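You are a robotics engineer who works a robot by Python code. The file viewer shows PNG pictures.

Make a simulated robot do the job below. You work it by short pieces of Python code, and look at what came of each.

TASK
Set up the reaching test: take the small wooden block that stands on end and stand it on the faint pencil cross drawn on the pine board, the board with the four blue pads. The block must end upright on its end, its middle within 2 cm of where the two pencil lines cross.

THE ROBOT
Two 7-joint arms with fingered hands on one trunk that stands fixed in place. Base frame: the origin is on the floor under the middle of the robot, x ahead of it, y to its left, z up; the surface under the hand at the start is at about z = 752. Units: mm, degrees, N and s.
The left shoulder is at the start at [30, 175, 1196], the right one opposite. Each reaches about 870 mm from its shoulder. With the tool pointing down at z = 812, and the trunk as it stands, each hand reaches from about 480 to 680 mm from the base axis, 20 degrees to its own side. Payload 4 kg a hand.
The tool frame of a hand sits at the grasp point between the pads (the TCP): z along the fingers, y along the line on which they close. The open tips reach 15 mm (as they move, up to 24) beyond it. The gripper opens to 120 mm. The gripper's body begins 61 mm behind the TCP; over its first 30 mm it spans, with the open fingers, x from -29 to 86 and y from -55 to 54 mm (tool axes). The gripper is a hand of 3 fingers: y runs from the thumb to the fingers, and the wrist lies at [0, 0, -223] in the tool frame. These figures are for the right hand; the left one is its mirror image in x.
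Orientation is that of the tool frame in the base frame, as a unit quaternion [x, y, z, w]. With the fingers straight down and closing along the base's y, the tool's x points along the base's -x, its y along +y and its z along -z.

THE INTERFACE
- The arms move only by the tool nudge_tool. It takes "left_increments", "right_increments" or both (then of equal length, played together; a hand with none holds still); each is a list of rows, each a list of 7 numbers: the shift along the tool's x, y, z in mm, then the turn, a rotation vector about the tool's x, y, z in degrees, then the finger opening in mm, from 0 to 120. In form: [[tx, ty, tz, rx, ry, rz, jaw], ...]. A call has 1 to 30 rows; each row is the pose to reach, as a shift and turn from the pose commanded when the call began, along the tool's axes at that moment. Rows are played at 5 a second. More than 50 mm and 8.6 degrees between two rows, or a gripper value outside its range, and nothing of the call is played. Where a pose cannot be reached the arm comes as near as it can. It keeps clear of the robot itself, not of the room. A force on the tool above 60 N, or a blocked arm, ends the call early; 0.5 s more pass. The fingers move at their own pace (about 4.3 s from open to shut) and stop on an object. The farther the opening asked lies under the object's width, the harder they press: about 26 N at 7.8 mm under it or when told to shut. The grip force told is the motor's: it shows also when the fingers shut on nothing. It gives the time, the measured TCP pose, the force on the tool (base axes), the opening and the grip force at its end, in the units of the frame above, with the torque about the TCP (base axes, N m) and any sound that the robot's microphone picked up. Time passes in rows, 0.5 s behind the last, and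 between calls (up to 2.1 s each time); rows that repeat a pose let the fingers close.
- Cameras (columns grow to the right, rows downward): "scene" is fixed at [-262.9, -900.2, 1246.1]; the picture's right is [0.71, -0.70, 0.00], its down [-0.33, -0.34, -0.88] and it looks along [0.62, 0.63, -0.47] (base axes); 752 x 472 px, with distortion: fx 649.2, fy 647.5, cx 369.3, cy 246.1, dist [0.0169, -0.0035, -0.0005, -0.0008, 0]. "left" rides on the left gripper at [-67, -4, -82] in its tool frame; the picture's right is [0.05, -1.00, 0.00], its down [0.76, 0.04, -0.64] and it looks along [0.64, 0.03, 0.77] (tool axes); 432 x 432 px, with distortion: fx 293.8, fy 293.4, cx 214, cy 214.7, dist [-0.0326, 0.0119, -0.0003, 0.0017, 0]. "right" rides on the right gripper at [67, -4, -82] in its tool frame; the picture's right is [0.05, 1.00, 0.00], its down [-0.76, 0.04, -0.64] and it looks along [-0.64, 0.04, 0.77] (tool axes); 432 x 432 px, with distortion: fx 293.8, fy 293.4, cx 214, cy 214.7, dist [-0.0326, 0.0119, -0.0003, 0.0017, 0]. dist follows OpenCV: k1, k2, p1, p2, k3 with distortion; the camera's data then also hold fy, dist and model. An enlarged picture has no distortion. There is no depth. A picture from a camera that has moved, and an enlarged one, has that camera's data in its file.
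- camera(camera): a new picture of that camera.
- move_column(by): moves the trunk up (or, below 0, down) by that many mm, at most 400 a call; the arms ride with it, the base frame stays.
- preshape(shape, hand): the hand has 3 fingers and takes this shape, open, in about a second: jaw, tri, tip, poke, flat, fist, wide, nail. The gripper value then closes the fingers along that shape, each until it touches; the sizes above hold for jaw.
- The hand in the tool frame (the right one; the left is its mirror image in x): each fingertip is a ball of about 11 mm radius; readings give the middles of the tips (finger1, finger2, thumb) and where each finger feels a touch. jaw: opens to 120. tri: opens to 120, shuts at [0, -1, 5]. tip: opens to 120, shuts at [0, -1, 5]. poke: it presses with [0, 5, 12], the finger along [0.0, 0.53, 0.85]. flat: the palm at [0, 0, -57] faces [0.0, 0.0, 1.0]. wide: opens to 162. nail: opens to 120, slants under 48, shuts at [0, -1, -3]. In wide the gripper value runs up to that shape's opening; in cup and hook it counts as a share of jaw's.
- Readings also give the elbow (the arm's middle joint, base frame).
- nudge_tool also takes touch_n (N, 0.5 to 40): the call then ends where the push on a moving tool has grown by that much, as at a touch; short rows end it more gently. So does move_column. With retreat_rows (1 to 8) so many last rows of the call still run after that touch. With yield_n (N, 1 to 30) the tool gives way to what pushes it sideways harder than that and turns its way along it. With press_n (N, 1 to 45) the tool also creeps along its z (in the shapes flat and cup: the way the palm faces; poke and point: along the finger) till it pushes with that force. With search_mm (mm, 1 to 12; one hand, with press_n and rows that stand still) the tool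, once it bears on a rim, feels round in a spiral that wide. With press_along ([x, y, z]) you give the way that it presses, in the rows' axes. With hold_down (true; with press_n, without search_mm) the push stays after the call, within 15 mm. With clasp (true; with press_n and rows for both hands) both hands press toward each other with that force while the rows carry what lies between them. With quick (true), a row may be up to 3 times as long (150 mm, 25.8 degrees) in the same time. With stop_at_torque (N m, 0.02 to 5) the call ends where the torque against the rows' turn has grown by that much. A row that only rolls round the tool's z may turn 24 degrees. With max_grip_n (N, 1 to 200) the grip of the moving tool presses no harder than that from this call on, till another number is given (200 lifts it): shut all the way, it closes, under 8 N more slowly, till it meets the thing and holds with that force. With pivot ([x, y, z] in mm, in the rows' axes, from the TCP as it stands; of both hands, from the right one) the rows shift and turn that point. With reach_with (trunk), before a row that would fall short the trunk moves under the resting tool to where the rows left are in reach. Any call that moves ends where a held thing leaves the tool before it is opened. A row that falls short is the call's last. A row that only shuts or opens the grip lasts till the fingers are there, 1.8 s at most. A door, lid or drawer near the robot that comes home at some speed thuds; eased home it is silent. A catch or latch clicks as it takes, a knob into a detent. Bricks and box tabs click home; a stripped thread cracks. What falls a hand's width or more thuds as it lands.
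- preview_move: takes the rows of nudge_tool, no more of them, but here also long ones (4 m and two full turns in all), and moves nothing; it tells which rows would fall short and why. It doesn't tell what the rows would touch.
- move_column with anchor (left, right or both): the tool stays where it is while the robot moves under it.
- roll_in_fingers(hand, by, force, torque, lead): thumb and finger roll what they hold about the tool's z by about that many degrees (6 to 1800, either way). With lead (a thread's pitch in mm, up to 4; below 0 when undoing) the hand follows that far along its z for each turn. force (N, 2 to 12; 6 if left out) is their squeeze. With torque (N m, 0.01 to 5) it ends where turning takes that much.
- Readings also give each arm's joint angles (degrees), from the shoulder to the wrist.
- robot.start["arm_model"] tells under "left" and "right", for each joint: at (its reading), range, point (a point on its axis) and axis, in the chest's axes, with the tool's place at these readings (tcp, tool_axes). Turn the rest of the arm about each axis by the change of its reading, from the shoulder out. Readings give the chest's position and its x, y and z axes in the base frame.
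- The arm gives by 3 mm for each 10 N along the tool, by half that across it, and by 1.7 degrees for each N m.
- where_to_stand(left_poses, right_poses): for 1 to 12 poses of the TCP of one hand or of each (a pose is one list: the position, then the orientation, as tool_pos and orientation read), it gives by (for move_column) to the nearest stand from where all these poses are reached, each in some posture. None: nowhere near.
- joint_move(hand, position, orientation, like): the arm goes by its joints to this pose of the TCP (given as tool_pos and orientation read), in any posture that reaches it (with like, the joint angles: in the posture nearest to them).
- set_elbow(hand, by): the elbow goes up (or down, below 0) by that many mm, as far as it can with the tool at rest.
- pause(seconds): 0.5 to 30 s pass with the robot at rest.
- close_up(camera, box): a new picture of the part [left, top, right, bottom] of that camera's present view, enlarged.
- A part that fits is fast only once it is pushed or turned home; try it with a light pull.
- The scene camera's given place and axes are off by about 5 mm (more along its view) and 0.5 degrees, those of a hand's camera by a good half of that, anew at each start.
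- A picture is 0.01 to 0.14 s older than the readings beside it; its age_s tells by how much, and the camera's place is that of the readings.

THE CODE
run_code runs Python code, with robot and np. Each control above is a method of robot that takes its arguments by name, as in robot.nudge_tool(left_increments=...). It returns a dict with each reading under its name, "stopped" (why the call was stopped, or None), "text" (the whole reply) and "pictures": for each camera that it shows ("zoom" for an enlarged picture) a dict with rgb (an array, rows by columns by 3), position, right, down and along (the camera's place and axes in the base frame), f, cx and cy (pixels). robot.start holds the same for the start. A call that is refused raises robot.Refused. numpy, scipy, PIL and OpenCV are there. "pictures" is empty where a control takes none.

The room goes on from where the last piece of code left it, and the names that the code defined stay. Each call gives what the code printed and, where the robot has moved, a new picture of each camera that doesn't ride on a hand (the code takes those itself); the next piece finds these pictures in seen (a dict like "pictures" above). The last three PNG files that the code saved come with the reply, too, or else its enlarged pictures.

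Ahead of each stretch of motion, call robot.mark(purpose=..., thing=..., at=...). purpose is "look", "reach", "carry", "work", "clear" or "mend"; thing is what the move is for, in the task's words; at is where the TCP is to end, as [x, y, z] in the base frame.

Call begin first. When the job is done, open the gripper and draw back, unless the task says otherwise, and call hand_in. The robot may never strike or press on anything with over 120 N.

Request:
begin()

```text
The code runs in /workdir/runs/start0.
t: 0.0
left_tool_pos: [445.7, -41.6, 1003.1]
left_orientation: [0.0, 1.0, -0.001, 0.0]
left_contact_force: [-0.1, -0.1, 0.2]
left_moment: [-0.03, -0.01, 0.02]
left_opening: 119.6
left_gripper_force: 0.0
left_shape: jaw
left_fingertips: [[-15.1, 70.9, 4.9], [15.2, 70.8, 5.3], [-0.2, -72.0, 3.6]]
left_joint angles: [-40.9, 50.1, -18.7, 99.4, -5.3, 41.6, 121.7]
left_elbow: [246.4, 76.1, 1430.5]
right_tool_pos: [188.1, -648.0, 1038.3]
right_orientation: [0.0, 1.0, -0.001, 0.0]
right_contact_force: [0.5, -0.1, 0.8]
right_moment: [0.01, 0.02, 0.0]
right_opening: 120.1
right_gripper_force: 0.1
right_shape: jaw
right_fingertips: [[15.9, 69.9, 5.0], [-15.5, 69.6, 5.4], [-0.5, -71.8, 3.2]]
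right_joint angles: [94.8, 23.6, 34.0, 90.2, -26.6, 53.8, -142.3]
right_elbow: [34.7, -427.1, 1415.1]
trunk travel left (down, up): [-258.0, 282.0]
chest position: [0.1, 0.2, 1195.7]
chest axes: [[1.0, 0.0002, -0.0003], [-0.0002, 1.0, 0.0001], [0.0003, -0.0001, 1.0]]
at 0 s; pictures: scene
```

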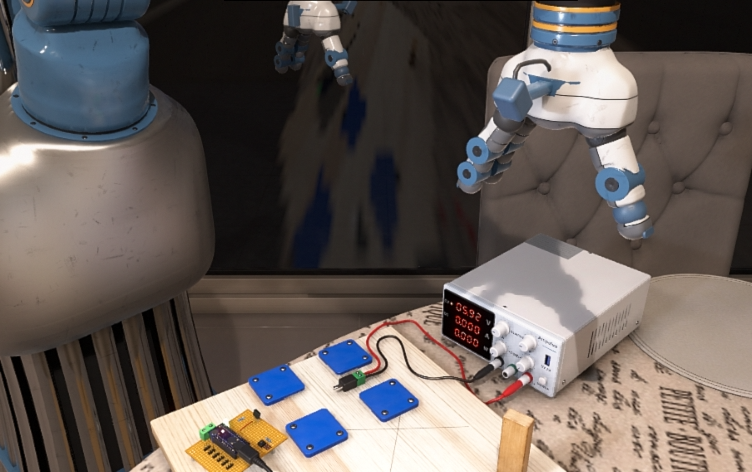

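```python
from PIL import Image
print(robot.start.keys())
print(robot.start['arm_model'])
sc=robot.start['pictures']['scene']
print({k:v for k,v in sc.items() if k!='rgb'})
r=robot.camera(camera='right'); R0=r['pictures']['right']
l=robot.camera(camera='left'); L0=l['pictures']['left']
print({k:v for k,v in R0.items() if k!='rgb'})
z=robot.close_up(camera='scene',box=[330,352,570,472]); Z0=z['pictures']['zoom']
print({k:v for k,v in Z0.items() if k!='rgb'}, Z0['rgb'].shape)
Image.fromarray(R0['rgb']).resize((864,864),Image.LANCZOS).save('r0.png')
Image.fromarray(L0['rgb']).resize((864,864),Image.LANCZOS).save('l0.png')
Image.fromarray(Z0['rgb']).save('z0.png')
```

```text
dict_keys(['stopped', 'text', 't', 'left_tool_pos', 'left_orientation', 'left_contact_force', 'left_moment', 'left_opening', 'left_gripper_force', 'left_shape', 'left_fingertips', 'left_joint angles', 'left_elbow', 'right_tool_pos', 'right_orientation', 'right_contact_force', 'right_moment', 'right_opening', 'right_gripper_force', 'right_shape', 'right_fingertips', 'right_joint angles', 'right_elbow', 'trunk travel left (down, up)', 'chest position', 'chest axes', 'pictures', 'arm_model'])
{'left': {'at': [-40.86, 50.13, -18.68, 99.42, -5.27, 41.55, 121.69], 'range': [[-129.0, 129.0], [-84.0, 118.0], [-147.0, 147.0], [2.0, 147.0], [-164.0, 164.0], [-115.0, 115.0], [-172.0, 172.0]], 'point': [[29.7, 120.2, -150.1], [29.7, 175.1, 0.2], [87.6, 149.9, 77.5], [246.9, 77.1, 235.3], [326.9, 31.5, 185.6], [445.0, -41.3, 29.3], [445.0, -41.3, -40.7]], 'axis': [[-0.0003, 0.343, 0.9394], [0.6543, 0.7104, -0.2592], [-0.5802, 0.2518, -0.7746], [0.4646, 0.8835, -0.0608], [-0.565, 0.3485, 0.7479], [0.5252, 0.851, 0.0002], [-0.0007, 0.0002, 1.0]], 'slides': [False, False, False, False, False, False, False], 'tcp': [445.1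, -41.3, -193.2], 'tool_axes': [[-1.0, -0.0002, -0.0007], [-0.0002, 1.0, -0.0002], [0.0007, -0.0002, -1.0]]}, 'right': {'at': [94.83, 23.58, 34.02, 90.25, -26.62, 53.75, -142.25], 'range': [[-129.0, 129.0], [-84.0, 118.0], [-147.0, 147.0], [2.0, 147.0], [-164.0, 164.0], [-115.0, 115.0], [-172.0, 172.0]], 'point': [[29.7, -120.1, -150.1], [29.7, -174.9, 0.2], [26.3, -243.7, 72.5], [36.2, -427.2, 220.1], [83.6, -514.9, 188.1], [186.8, -648.3, 64.8], [186.8, -648.4, -5.2]], 'axis': [[0.0003, 0.3428, -0.9394], [0.9965, -0.079, -0.0286], [-0.0339, -0.6887, 0.7243], [0.869, 0.3377, 0.3617], [0.4939, -0.6386, -0.5901], [0.7911, 0.6118, 0.0], [0.0009, -0.0012, -1.0]], 'slides': [False, False, False, False, False, False, False], 'tcp': [186.9, -648.6, -157.8], 'tool_axes': [[-1.0, 0.0005, -0.0009], [0.0005, 1.0, -0.0012], [0.0009, -0.0012, -1.0]]}}
{'position': array([-262.9, -900.2, 1246.1]), 'right': array([ 0.7129, -0.7012,  0.    ]), 'down': array([-0.3317, -0.3372, -0.8811]), 'along': array([ 0.6178,  0.6282, -0.473 ]), 'f': 649.2, 'cx': 369.3, 'cy': 246.1, 'fy': 647.5, 'dist': array([ 0.0169, -0.0035, -0.0005, -0.0008,  0.    ]), 'model': 'radial', 'age_s': 0.044}
{'position': array([ 121.1, -653.4, 1120.3]), 'right': array([-0.0539,  0.9986, -0.0016]), 'down': array([0.7637, 0.0423, 0.6443]), 'along': array([ 0.6434,  0.0335, -0.7648]), 'f': 293.8, 'cx': 214.0, 'cy': 214.7, 'fy': 293.4, 'dist': array([-0.0326,  0.0119, -0.0003,  0.0017,  0.    ]), 'model': 'radial', 'age_s': 0.03}
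{'position': array([-262.9, -900.2, 1246.1]), 'right': array([ 0.7129, -0.7012,  0.    ]), 'down': array([-0.3317, -0.3372, -0.8811]), 'along': array([ 0.6178,  0.6282, -0.473 ]), 'f': 2036.1, 'cx': 123.1, 'cy': -285.4, 'age_s': 0.044} (472, 752, 3)
at 0 s; pictures: r0.png, l0.png, z0.png
```

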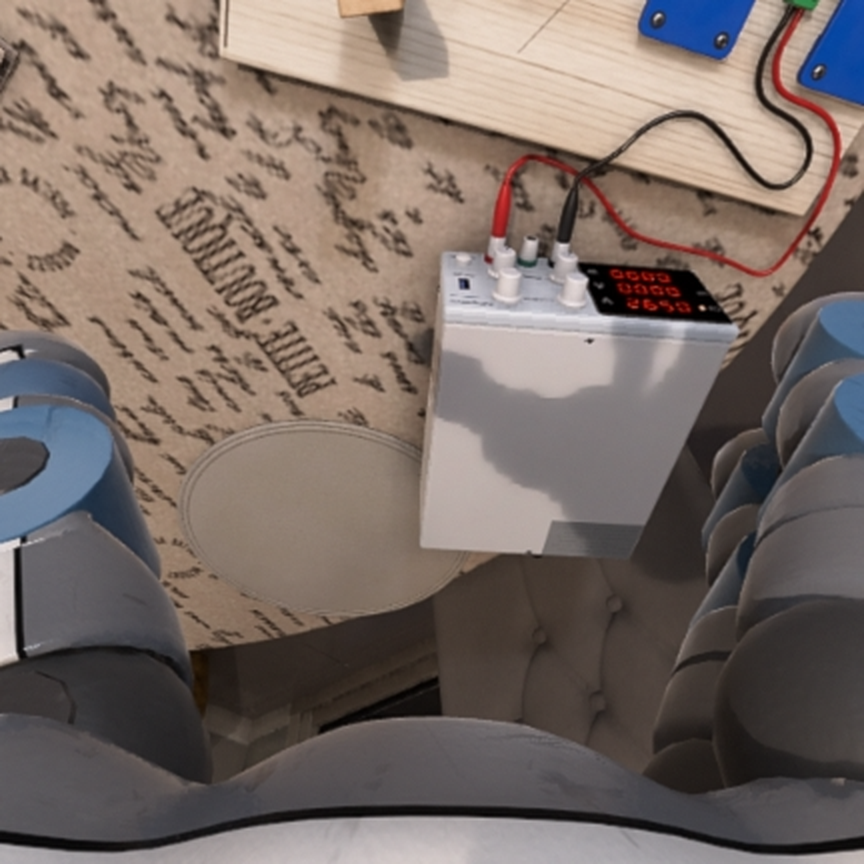

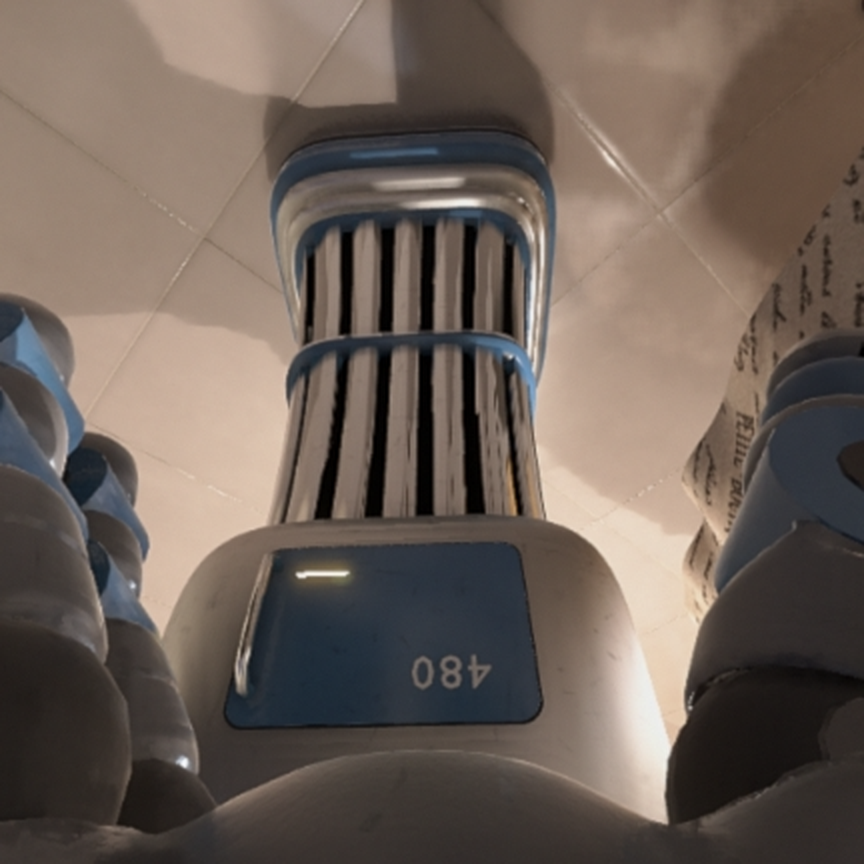

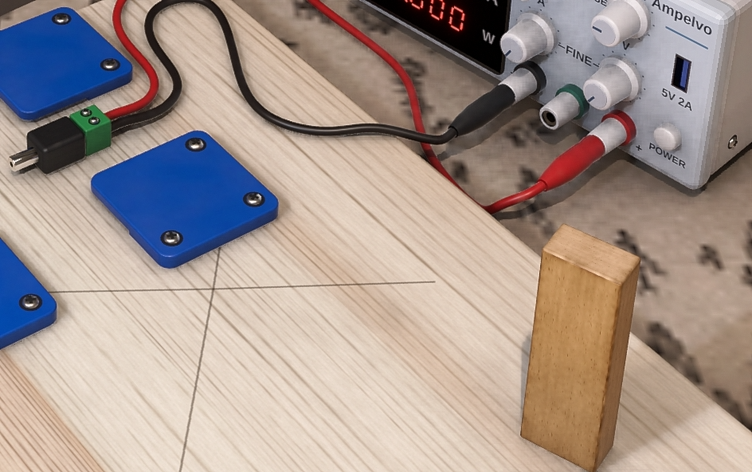

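```python
z=robot.close_up(camera='scene',box=[455,392,582,472]); Z1=z['pictures']['zoom']
z=robot.close_up(camera='right',box=[150,0,300,150]); Z2=z['pictures']['zoom']
z=robot.close_up(camera='right',box=[292,0,432,140]); Z3=z['pictures']['zoom']
for n,Z in (('z1',Z1),('z2',Z2),('z3',Z3)):
    print({k:v for k,v in Z.items() if k!='rgb'}, Z['rgb'].shape)
    im=Image.fromarray(Z['rgb']); im=im.resize((im.width*2,im.height*2),Image.LANCZOS); im.save(n+'.png')
```

```text
{'position': array([-262.9, -900.2, 1246.1]), 'right': array([ 0.7129, -0.7012,  0.    ]), 'down': array([-0.3317, -0.3372, -0.8811]), 'along': array([ 0.6178,  0.6282, -0.473 ]), 'f': 3821.5, 'cx': -501.1, 'cy': -859.7, 'age_s': 0.044} (472, 752, 3)
{'position': array([ 121.1, -653.4, 1120.3]), 'right': array([-0.0539,  0.9986, -0.0016]), 'down': array([0.7637, 0.0423, 0.6443]), 'along': array([ 0.6434,  0.0335, -0.7648]), 'f': 827.2, 'cx': 185.4, 'cy': 614.5, 'age_s': 0.03} (432, 432, 3)
{'position': array([ 121.1, -653.4, 1120.3]), 'right': array([-0.0539,  0.9986, -0.0016]), 'down': array([0.7637, 0.0423, 0.6443]), 'along': array([ 0.6434,  0.0335, -0.7648]), 'f': 881.9, 'cx': -234.0, 'cy': 657.2, 'age_s': 0.03} (432, 432, 3)
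at 0 s; pictures: z1.png, z2.png, z3.png
```

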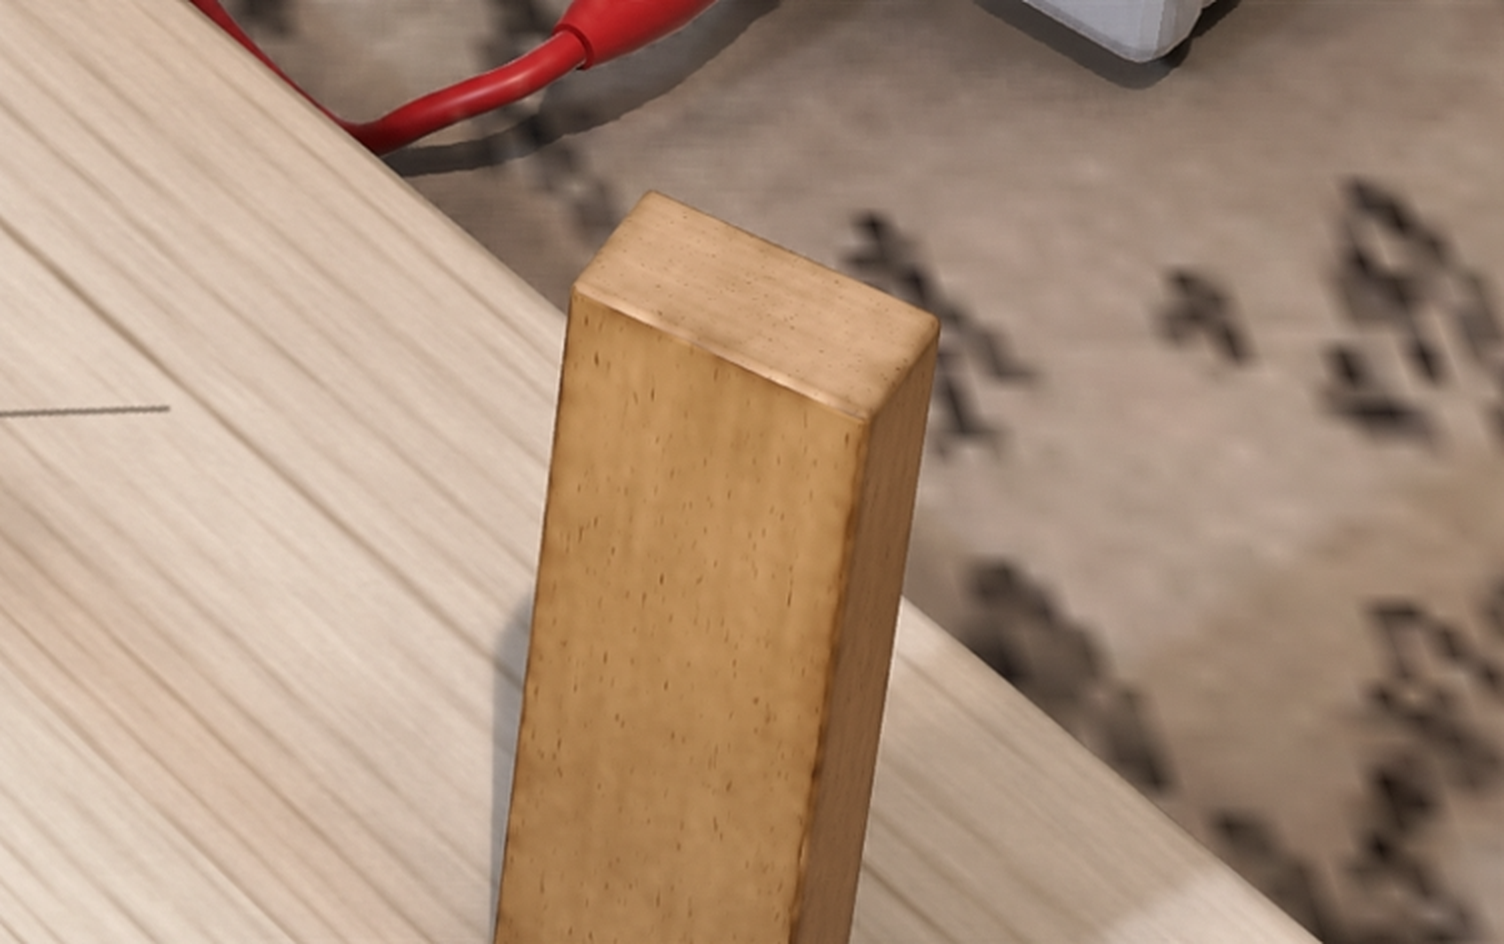

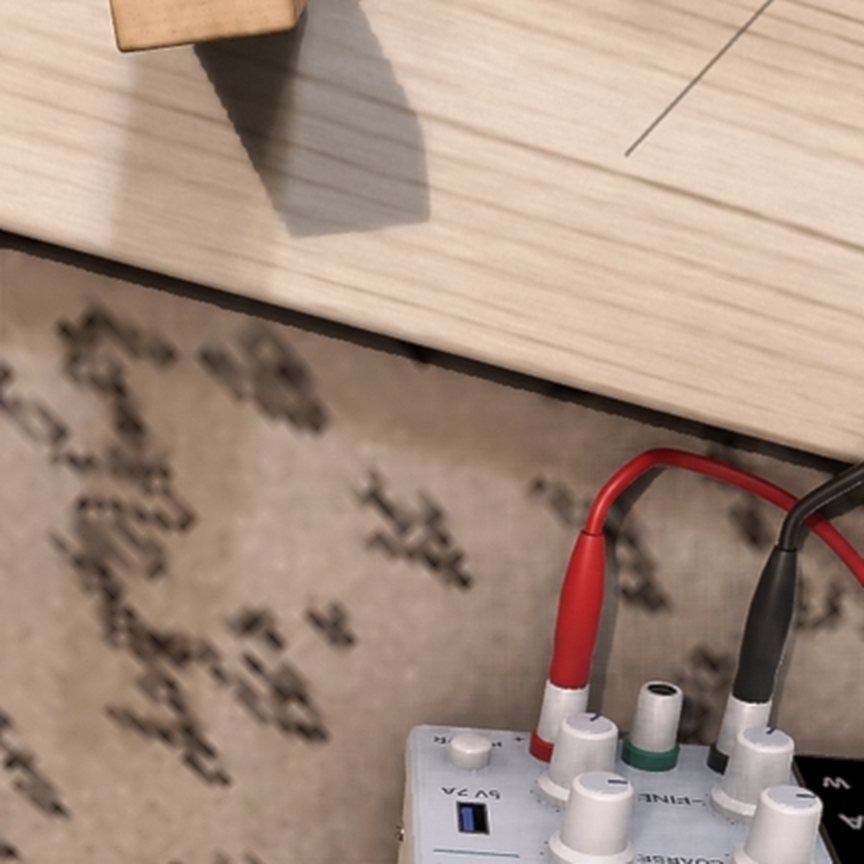

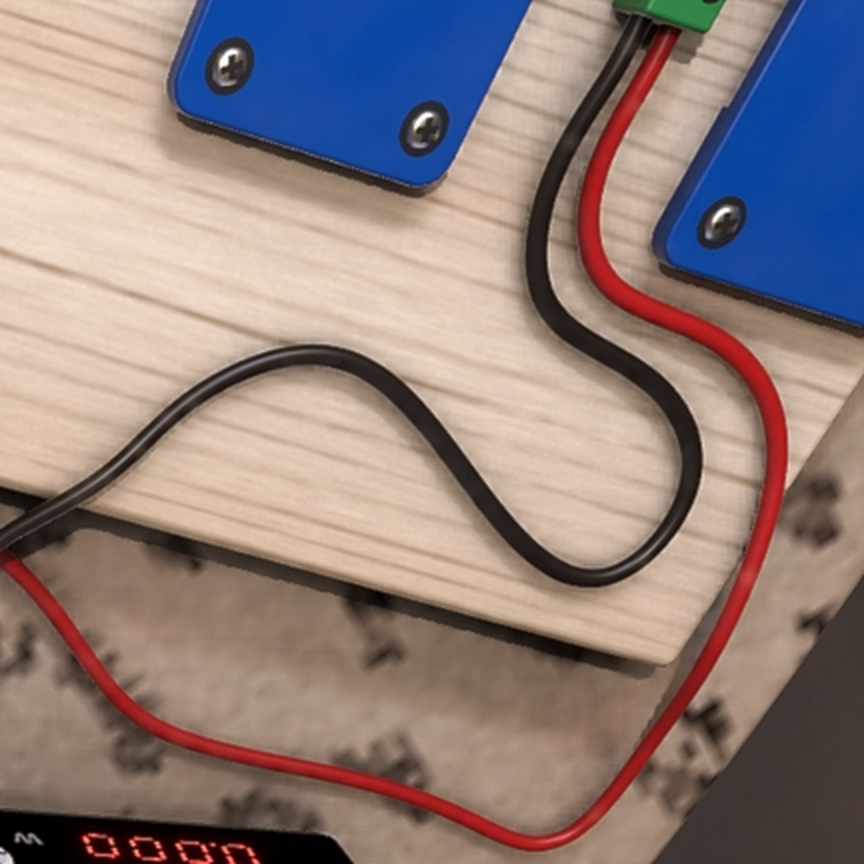

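```python
import cv2
from scipy.spatial.transform import Rotation as Rot
def ray(P,u,v):
    if 'dist' in P:
        K=np.array([[P['f'],0,P['cx']],[0,P['fy'],P['cy']],[0,0,1]])
        x,y=cv2.undistortPoints(np.array([[[u,v]]],float),K,np.array(P['dist']))[0,0]
    else:
        x,y=(u-P['cx'])/P['f'],(v-P['cy'])/P['f']
    d=P['along']+x*P['right']+y*P['down']
    return np.array(P['position'],float),d/np.linalg.norm(d)
def onz(P,u,v,z):
    o,d=ray(P,u,v); return o+d*(z-o[2])/d[2]
def tri(*obs):
    A=np.zeros((3,3));b=np.zeros(3);rs=[ray(*o) for o in obs]
    for o,d in rs:
        M=np.eye(3)-np.outer(d,d);A+=M;b+=M@o
    p=np.linalg.solve(A,b)
    return p.round(1),[round(float(np.linalg.norm(np.cross(p-o,d))),1) for o,d in rs]
def proj(P,p):
    d=np.array(p,float)-P['position']; c=np.array([d@P['right'],d@P['down'],d@P['along']])
    if 'dist' in P:
        K=np.array([[P['f'],0,P['cx']],[0,P['fy'],P['cy']],[0,0,1]])
        return cv2.projectPoints(c[None],np.zeros(3),np.zeros(3),K,np.array(P['dist']))[0].ravel()
    return np.array([P['cx']+P['f']*c[0]/c[2],P['cy']+P['f']*c[1]/c[2]])
h=lambda u,v:((u-.5)/2,(v-.5)/2)
print('line end',tri((Z1,*h(169,408)),(Z2,*h(626,156))))
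print('screw a',tri((Z0,254,198),(Z3,*h(230,65))))
print('screw b',tri((Z0,195,144),(Z3,*h(425,128))))
print('screw c',tri((Z0,109,64),(Z3,*h(722,221))))
print('top far right',tri((Z1,*h(940,320)),(Z2,*h(120,52))))
print('top far left',tri((Z1,*h(651,188)),(Z2,*h(298,28))))
for z in (752,760,765,770,775):
    print(z,'cross',onz(Z0,214,289,z).round(1),'base',onz(Z0,521,436,z).round(1),onz(Z0,612,460,z).round(1))
for z in (835,840,845,850):
    c=[onz(Z1,*h(*p),z) for p in ((572,287),(651,188),(941,319),(868,422))]
    print(z,np.round(c,1).tolist(),[round(np.linalg.norm(c[i]-c[(i+1)%4]),1) for i in range(4)])
```

```text
line end (array([ 165.5, -607.8,  759.5]), [3.6, 3.6])
screw a (array([ 146.4, -542.6,  767.5]), [4.5, 4.5])
screw b (array([ 153.1, -507.9,  767.1]), [4.8, 4.8])
screw c (array([ 163. , -453.3,  768.1]), [5.2, 5.2])
top far right (array([ 147.5, -689.8,  835.5]), [2.2, 2.2])
top far left (array([ 143.7, -665.4,  835.6]), [2.9, 2.9])
752 cross [ 117.9 -556.6  752. ] base [ 139.6 -666.3  752. ] [ 151.7 -691.3  752. ]
760 cross [ 111.7 -562.2  760. ] base [ 133.1 -670.1  760. ] [ 145.  -694.7  760. ]
765 cross [ 107.8 -565.6  765. ] base [ 129.  -672.5  765. ] [ 140.8 -696.8  765. ]
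770 cross [ 104.  -569.1  770. ] base [ 124.9 -674.8  770. ] [ 136.6 -698.9  770. ]
775 cross [ 100.1 -572.6  775. ] base [ 120.9 -677.2  775. ] [ 132.4 -701.   775. ]
835 [[132.6, -669.4, 835.0], [146.0, -667.3, 835.0], [149.7, -691.1, 835.0], [136.5, -693.3, 835.0]] [np.float64(13.6), np.float64(24.1), np.float64(13.4), np.float64(24.2)]
840 [[127.8, -672.2, 840.0], [141.1, -670.2, 840.0], [144.7, -693.7, 840.0], [131.6, -695.8, 840.0]] [np.float64(13.4), np.float64(23.8), np.float64(13.3), np.float64(23.9)]
845 [[123.0, -675.0, 845.0], [136.1, -673.0, 845.0], [139.7, -696.2, 845.0], [126.8, -698.4, 845.0]] [np.float64(13.3), np.float64(23.5), np.float64(13.1), np.float64(23.6)]
850 [[118.2, -677.9, 850.0], [131.1, -675.8, 850.0], [134.7, -698.7, 850.0], [121.9, -700.9, 850.0]] [np.float64(13.1), np.float64(23.2), np.float64(12.9), np.float64(23.3)]
at 0 s; pictures: none, as the robot has not moved
```

```python
Rdown=Rot.from_quat([0,1,0,0])
def Ryaw(a): return Rot.from_euler('z',a,degrees=True)*Rdown
cur={'p':np.array(robot.start['right_tool_pos'],float),'R':Rot.from_quat(robot.start['right_orientation']),'j':120.}
def row(p,R,j,ref=None):
    ref=ref or cur
    t=ref['R'].inv().apply(np.array(p)-ref['p']); rv=(ref['R'].inv()*R).as_rotvec(degrees=True)
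    return [float(x) for x in (*t,*rv,j)]
def ease(s): return 0.5-0.5*np.cos(np.pi*s)
def line(p,R,j,n):
    rows=[];dv=(R*cur['R'].inv()).as_rotvec()
    for i in range(1,n+1):
        s=ease(i/n)
        rows.append(row(cur['p']+(np.array(p)-cur['p'])*s,Rot.from_rotvec(dv*s)*cur['R'],j))
    return rows
def show(r):
    for k in r:
        if k.startswith('right') or k in('stopped','t','chest position') or 'sound' in k: print(k,r[k])
P1=np.array([140,-680,895.]);R1=Ryaw(-81)
rows=line(P1,R1,50,16)
print(robot.preview_move(right_increments=rows+[row([140,-680,822],R1,50),row([140,-680,860],R1,50),row([110,-563,860],R1,50),row([110,-563,822],R1,50)])['text'])
```

```text
every row is in reach
right fingertips at the last pose, as now bent (base frame): [[176.0, -538.0, 817.0], [181.0, -567.0, 817.0], [38.0, -575.0, 819.0]]
at 0 s; pictures: scene
```

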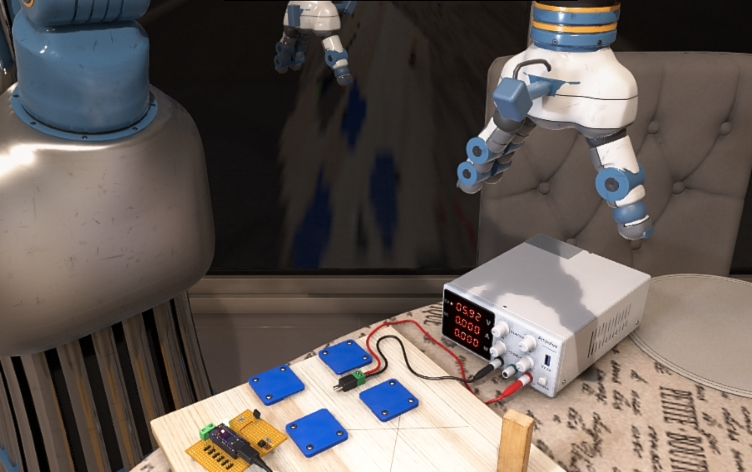

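```python
robot.mark(purpose='reach',thing='small wooden block',at=[140,-680,825])
r=robot.nudge_tool(right_increments=rows); show(r)
cur.update(p=P1,R=R1,j=50)
C1=robot.camera(camera='right')['pictures']['right']
Image.fromarray(C1['rgb']).resize((864,864),Image.LANCZOS).save('c1.png')
u,v=proj(C1,[140,-680,810]);print(u,v)
def zoom(cam,box,name):
    Z=robot.close_up(camera=cam,box=[int(b) for b in box])['pictures']['zoom']
    im=Image.fromarray(Z['rgb']); im.resize((im.width*2,im.height*2),Image.LANCZOS).save(name+'.png'); return Z
Z4=zoom('right',[u-65,v-65,u+65,v+65],'z4')
Z5=zoom('scene',[380,290,670,472],'z5')
```

```text
stopped None
t 3.7
right_tool_pos [139.6, -681.0, 893.7]
right_orientation [0.649, 0.761, 0.001, -0.001]
right_contact_force [0.6, 0.3, -0.4]
right_moment [-0.01, -0.05, -0.02]
right_opening 50.4
right_gripper_force 0.0
right_shape jaw
right_fingertips [[15.0, 35.7, 4.8], [-15.0, 35.7, 4.9], [0.2, -37.1, 3.3]]
right_joint angles [84.5, 39.1, 10.5, 84.3, -17.7, 38.6, -74.3]
right_elbow [60.3, -477.0, 1337.3]
right joints allow a turn about the tool's z of [300.0, -120.0]
chest position [0.1, 0.2, 1195.7]
213.06753528289187 117.87804864333917
at 4 s; pictures: scene, c1.png, z4.png, z5.png
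```

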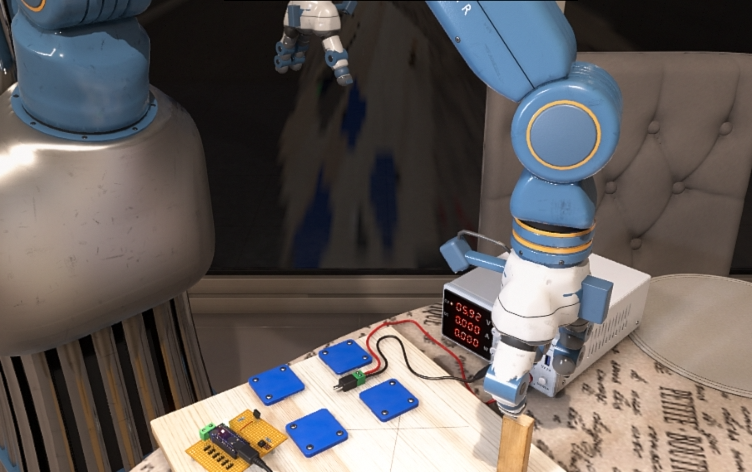

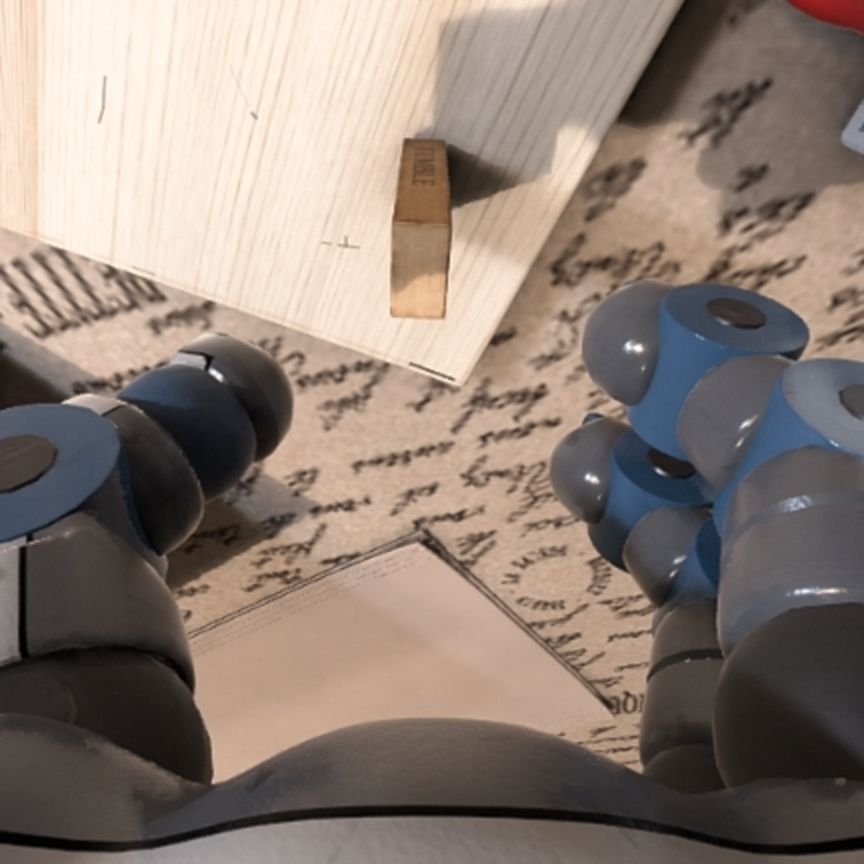

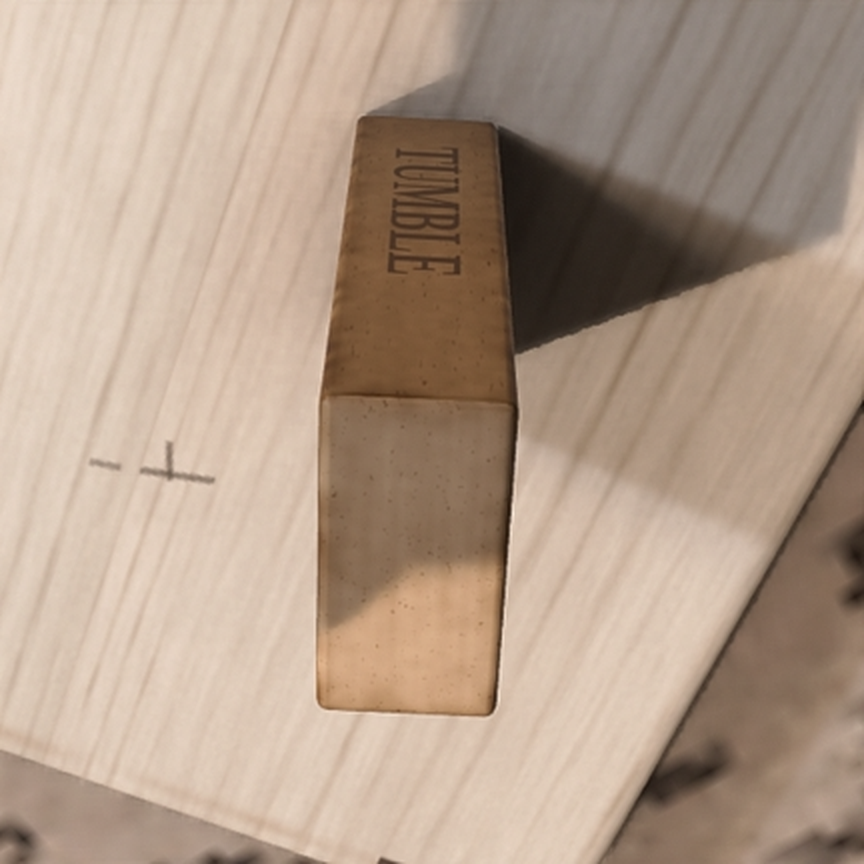

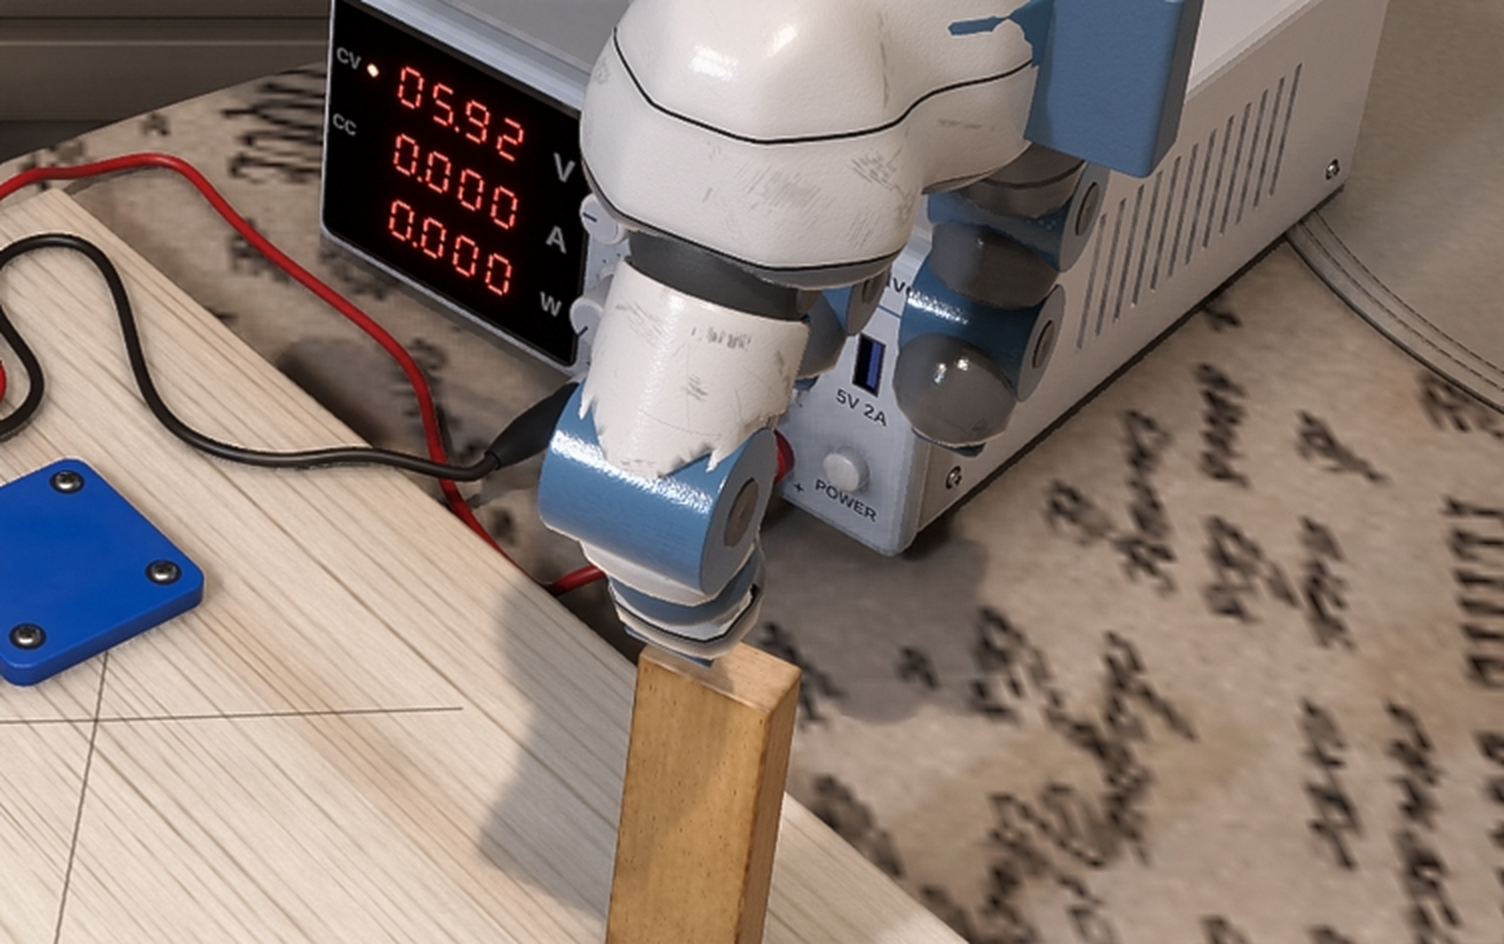

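```python
r1=r
def tips(r):
    return np.array(r['right_tool_pos'])+Rot.from_quat(r['right_orientation']).apply(np.array(r['right_fingertips']))
T1=tips(r1);print(T1)
Z6=zoom('right',[250,130,390,270],'z6')
Z7=zoom('scene',[520,335,610,392],'z7')
Z8=zoom('right',[85,0,165,80],'z8')
for Z,n in((Z6,'z6'),(Z7,'z7')):
    im=np.array(Image.open(n+'.png'))
    for t in T1:
        u,v=proj(Z,t)*2+.5; rad=2*Z['f']*11/((t-Z['position'])@Z['along'])
        print(n,u,v,rad)
        cv2.circle(im,(int(u),int(v)),int(rad),(0,255,0),1)
    Image.fromarray(im).save(n+'.png')
Image.fromarray(R0['rgb'][0:72,90:162]).resize((864,864),Image.BICUBIC).save('z8.png')
print('A -x+y',tri((Z1,*h(571,287)),(Z4,*h(319,394))))
print('B +x+y',tri((Z1,*h(651,187)),(Z4,*h(519,404))))
print('C +x-y',tri((Z1,*h(943,319)),(Z4,*h(497,717))),tri((Z2,*h(118,53)),(Z4,*h(497,717))))
print('D -x-y',tri((Z1,*h(868,422)),(Z4,*h(316,712))))
print('A base',tri((Z0,520.5,436.5),(Z4,*h(358,115))))
```

```text
[[ 172.48321664 -660.53870946  888.9502997 ]
 [ 177.21925976 -690.16210948  888.7657275 ]
 [ 102.93291893 -686.65014015  890.3922693 ]]
z6 394.8645460057529 255.58574883939315 191.9333789426828
z6 274.2480350943123 633.4629572218926 161.48236538728614
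z6 -850.5852748905858 423.189443804777 181.3853365791474
z7 117.42642821034224 160.30247281813877 200.38888101651509
z7 639.9072135951515 365.23936527573596 205.84439411805496
z7 -222.3444511281723 966.3857400511331 223.1627923202056
A -x+y (array([ 129.9, -669.3,  836.2]), [1.5, 1.5])
B +x+y (array([ 144.5, -666.9,  835.4]), [1.2, 1.2])
C +x-y (array([ 148.2, -691.7,  836.3]), [0.4, 0.4]) (array([ 146.1, -687. ,  844.5]), [0.5, 0.5])
D -x-y (array([ 133.6, -694.2,  837.2]), [0.7, 0.7])
A base (array([ 130.6, -668.8,  760.5]), [2.3, 2.3])
at 4 s; pictures: z6.png, z7.png, z8.png
```

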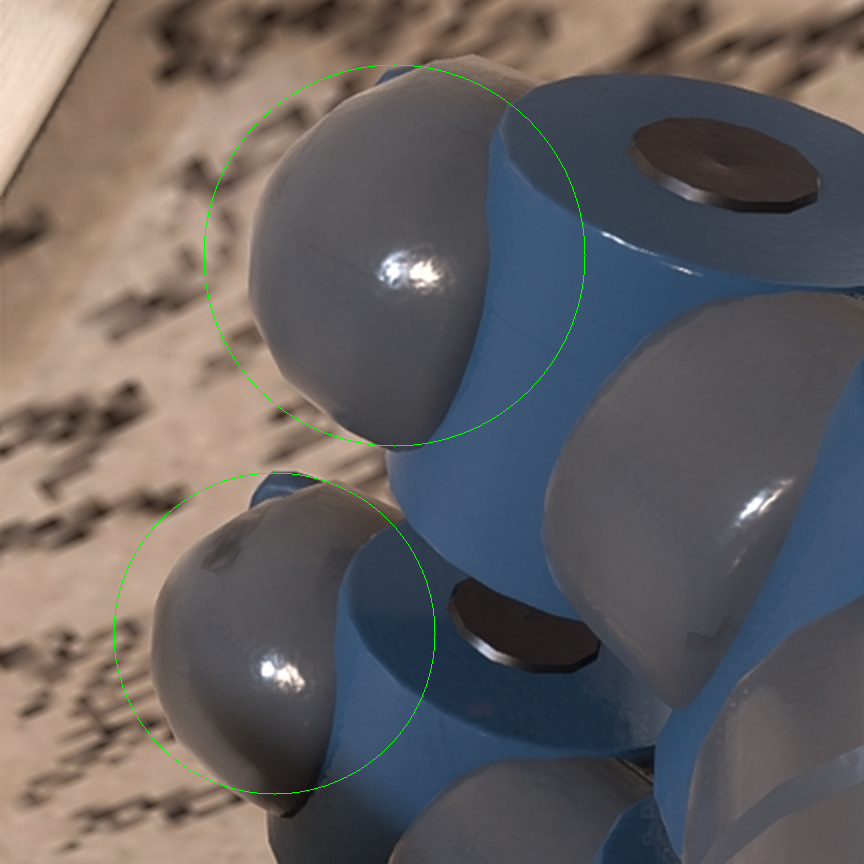

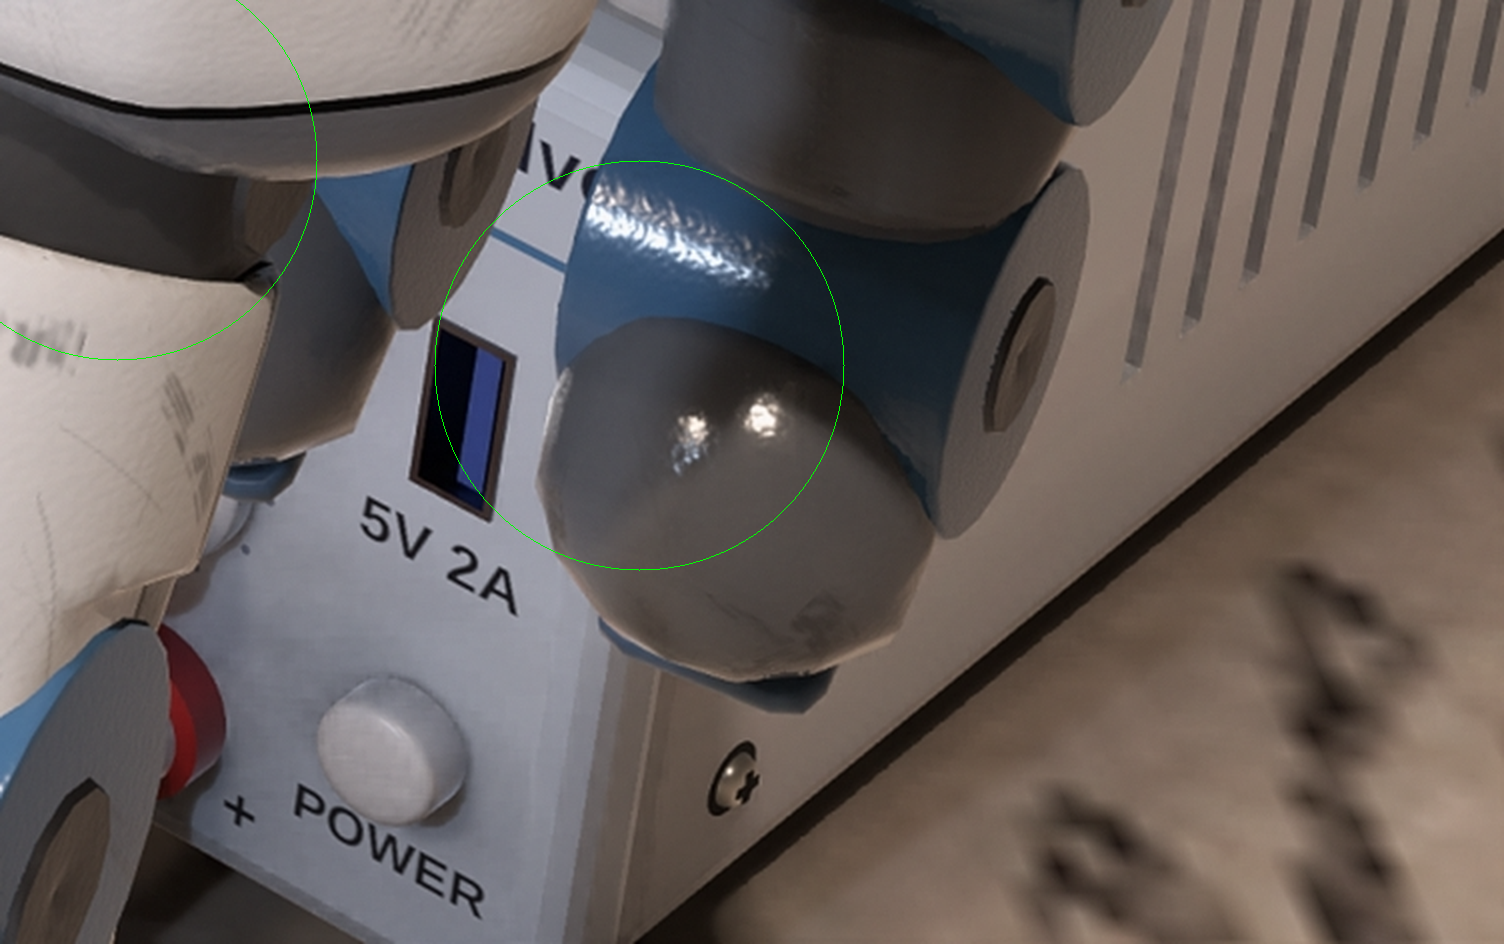

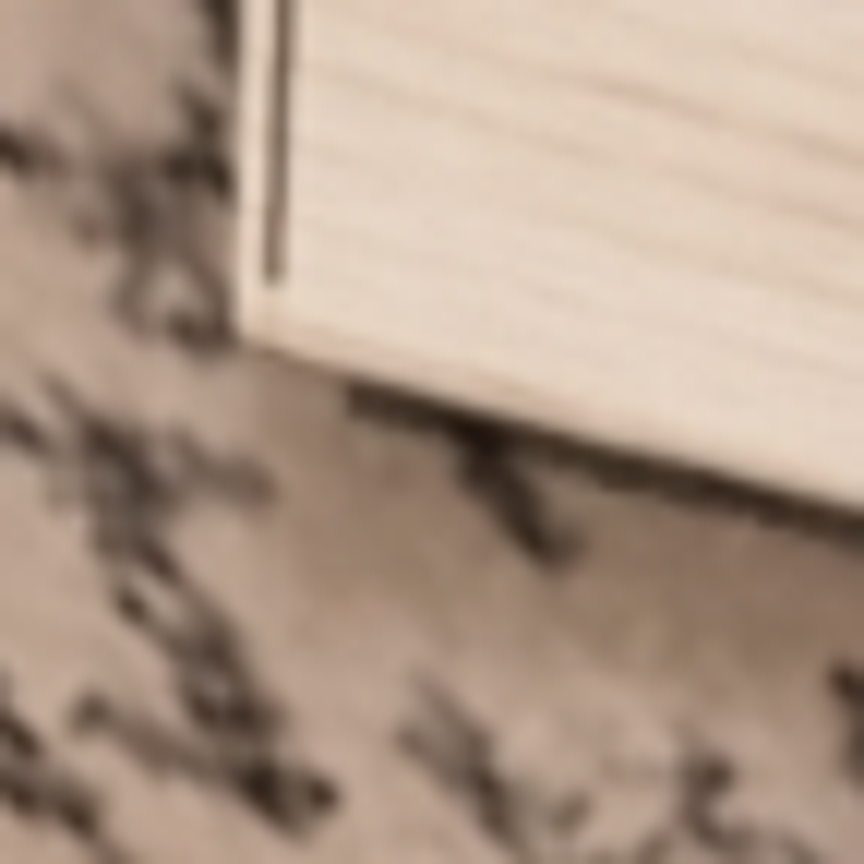

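```python
from scipy.optimize import least_squares
Z9=zoom('right',[60,140,180,260],'z9')
Z10=zoom('right',[190,150,262,222],'z10')
Z11=zoom('scene',[455,430,582,472],'z11')
def corr(P,e):
    Q=dict(P);M=np.array([P['right'],P['down'],P['along']]).T
    Q['position']=P['position']+M@e[:3]
    M2=M@Rot.from_rotvec(e[3:],degrees=True).as_matrix()
    Q['right'],Q['down'],Q['along']=M2.T
    return Q
def corners(b):
    x,y,a,t,w,zb,H=b;a=np.radians(a);ex=np.array([np.cos(a),np.sin(a),0]);ey=np.array([-np.sin(a),np.cos(a),0]);o={}
    for n,(i,j) in dict(A=(-1,1),B=(1,1),C=(1,-1),D=(-1,-1)).items():
        p=np.array([x,y,zb])+i*t/2*ex+j*w/2*ey;o[n.lower()]=p;o[n]=p+[0,0,H]
    return o
obs=[('A',Z1,h(570,287),'s',.4),('B',Z1,h(651,186),'s',.4),('C',Z1,h(944,319),'s',.4),('D',Z1,h(868,422),'s',.4),
('a',Z0,(520.5,436.5),'s',.5),('c',Z0,(613,452),'s',2),
('A',Z4,h(319,394),'h',.3),('B',Z4,h(519,404),'h',.3),('C',Z4,h(497,718),'h',.3),('D',Z4,h(316,712),'h',.3),('a',Z4,h(358,114),'h',.3),('b',Z4,h(497,121),'h',.3),
('C',Z2,h(118,54),'h',.6),('B',Z2,h(299,28),'h',.8),
('le',Z1,h(169,408),'s',.3),('le',Z2,h(626,156),'h',.6),
('sa',Z0,(254,198),'s',.5),('sa',Z3,h(230,65),'h',.7),('sb',Z0,(195,144),'s',.5),('sb',Z3,h(425,128),'h',.7),('sc',Z0,(109,64),'s',.5),('sc',Z3,h(722,221),'h',.7),
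('de',R0,(90+272/12-.5,286/12-.5),'h',1),('de',C1,h(455,380),'h',.7),
('X',Z0,(214,289),'s',.3),
('f2',Z7,h(738,482),'s',1),('f1',Z6,h(440,258),'h',.8),('f2',Z6,h(311,647),'h',.8),('th',C1,h(229,398),'h',1)]
def pts(x):
    o=corners(x[12:19]);zb=x[17]
    o.update(le=[*x[19:21],zb],de=[*x[21:23],zb],X=[*x[23:25],zb],sa=[*x[25:27],x[31]],sb=[*x[27:29],x[31]],sc=[*x[29:31],x[31]],f1=T1[0],f2=T1[1],th=T1[2]);return o
def res(x):
    o=pts(x);out=[]
    for n,P,uv,c,s in obs:
        Q=corr(P,x[:6] if c=='s' else x[6:12]);p=np.array(o[n]);d=(p-Q['position'])@Q['along']
        out+=list((proj(Q,p)-uv)*d/Q['f']/s)
    return np.r_[out,x[:6]/[4,4,7,.4,.4,.4],x[6:12]/[2,2,3,.25,.25,.25]]
x0=np.r_[np.zeros(12),140,-680,9,14,24,761,75,165,-608,150,-750,110,-563,146,-542,153,-508,163,-453,767]
S=least_squares(res,x0);x=S.x;sd=np.sqrt(np.diag(np.linalg.inv(S.jac.T@S.jac)))
np.set_printoptions(suppress=True,precision=2,linewidth=150)
print(x[:12]);print('block',x[12:19],sd[12:19]);print('cross',x[23:25],sd[23:25]);print(S.fun)
print(proj(corr(Z9,x[6:12]),T1[2])*2, proj(corr(Z10,x[6:12]),pts(x)['de'])*2)
for n in 'acd':print(n,proj(corr(Z11,x[:6]),pts(x)[n])*2)
```

```text
[-2.14 -3.94 -1.52  0.29 -0.25  0.18 -1.1  -0.51  2.33  0.13  0.01  0.17]
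block [ 136.88 -676.26    9.03   13.79   24.45  768.86   74.96] [0.34 0.45 0.5  0.24 0.3  1.6  0.84]
cross [ 108.17 -557.61] [0.86 0.83]
[-0.1  -0.17 -0.2  -0.15  0.6  -0.33  0.36  0.13 -0.95  0.63  0.1  -0.85  0.52 -0.12  0.56 -0.08 -0.11  0.07  0.37 -0.47 -0.47  0.26 -0.31  0.52
  0.34 -0.85 -0.1  -0.21  0.1   0.03  0.19 -0.06 -0.16  0.27 -0.01  0.27  0.06 -0.17 -0.04 -0.15  0.16 -0.06  0.13 -0.12  0.28  0.05 -0.11  0.21
 -0.   -0.   -0.38  0.08 -0.89  0.18 -0.89 -0.11 -0.91  0.62 -0.54 -0.98 -0.22  0.74 -0.62  0.44 -0.55 -0.25  0.78  0.51  0.05  0.69]
[376.45 435.72] [445.55 479.51]
a [481.52 772.72]
c [839.86 805.98]
d [764.83 917.68]
at 4 s; pictures: z9.png, z10.png, z11.png
```

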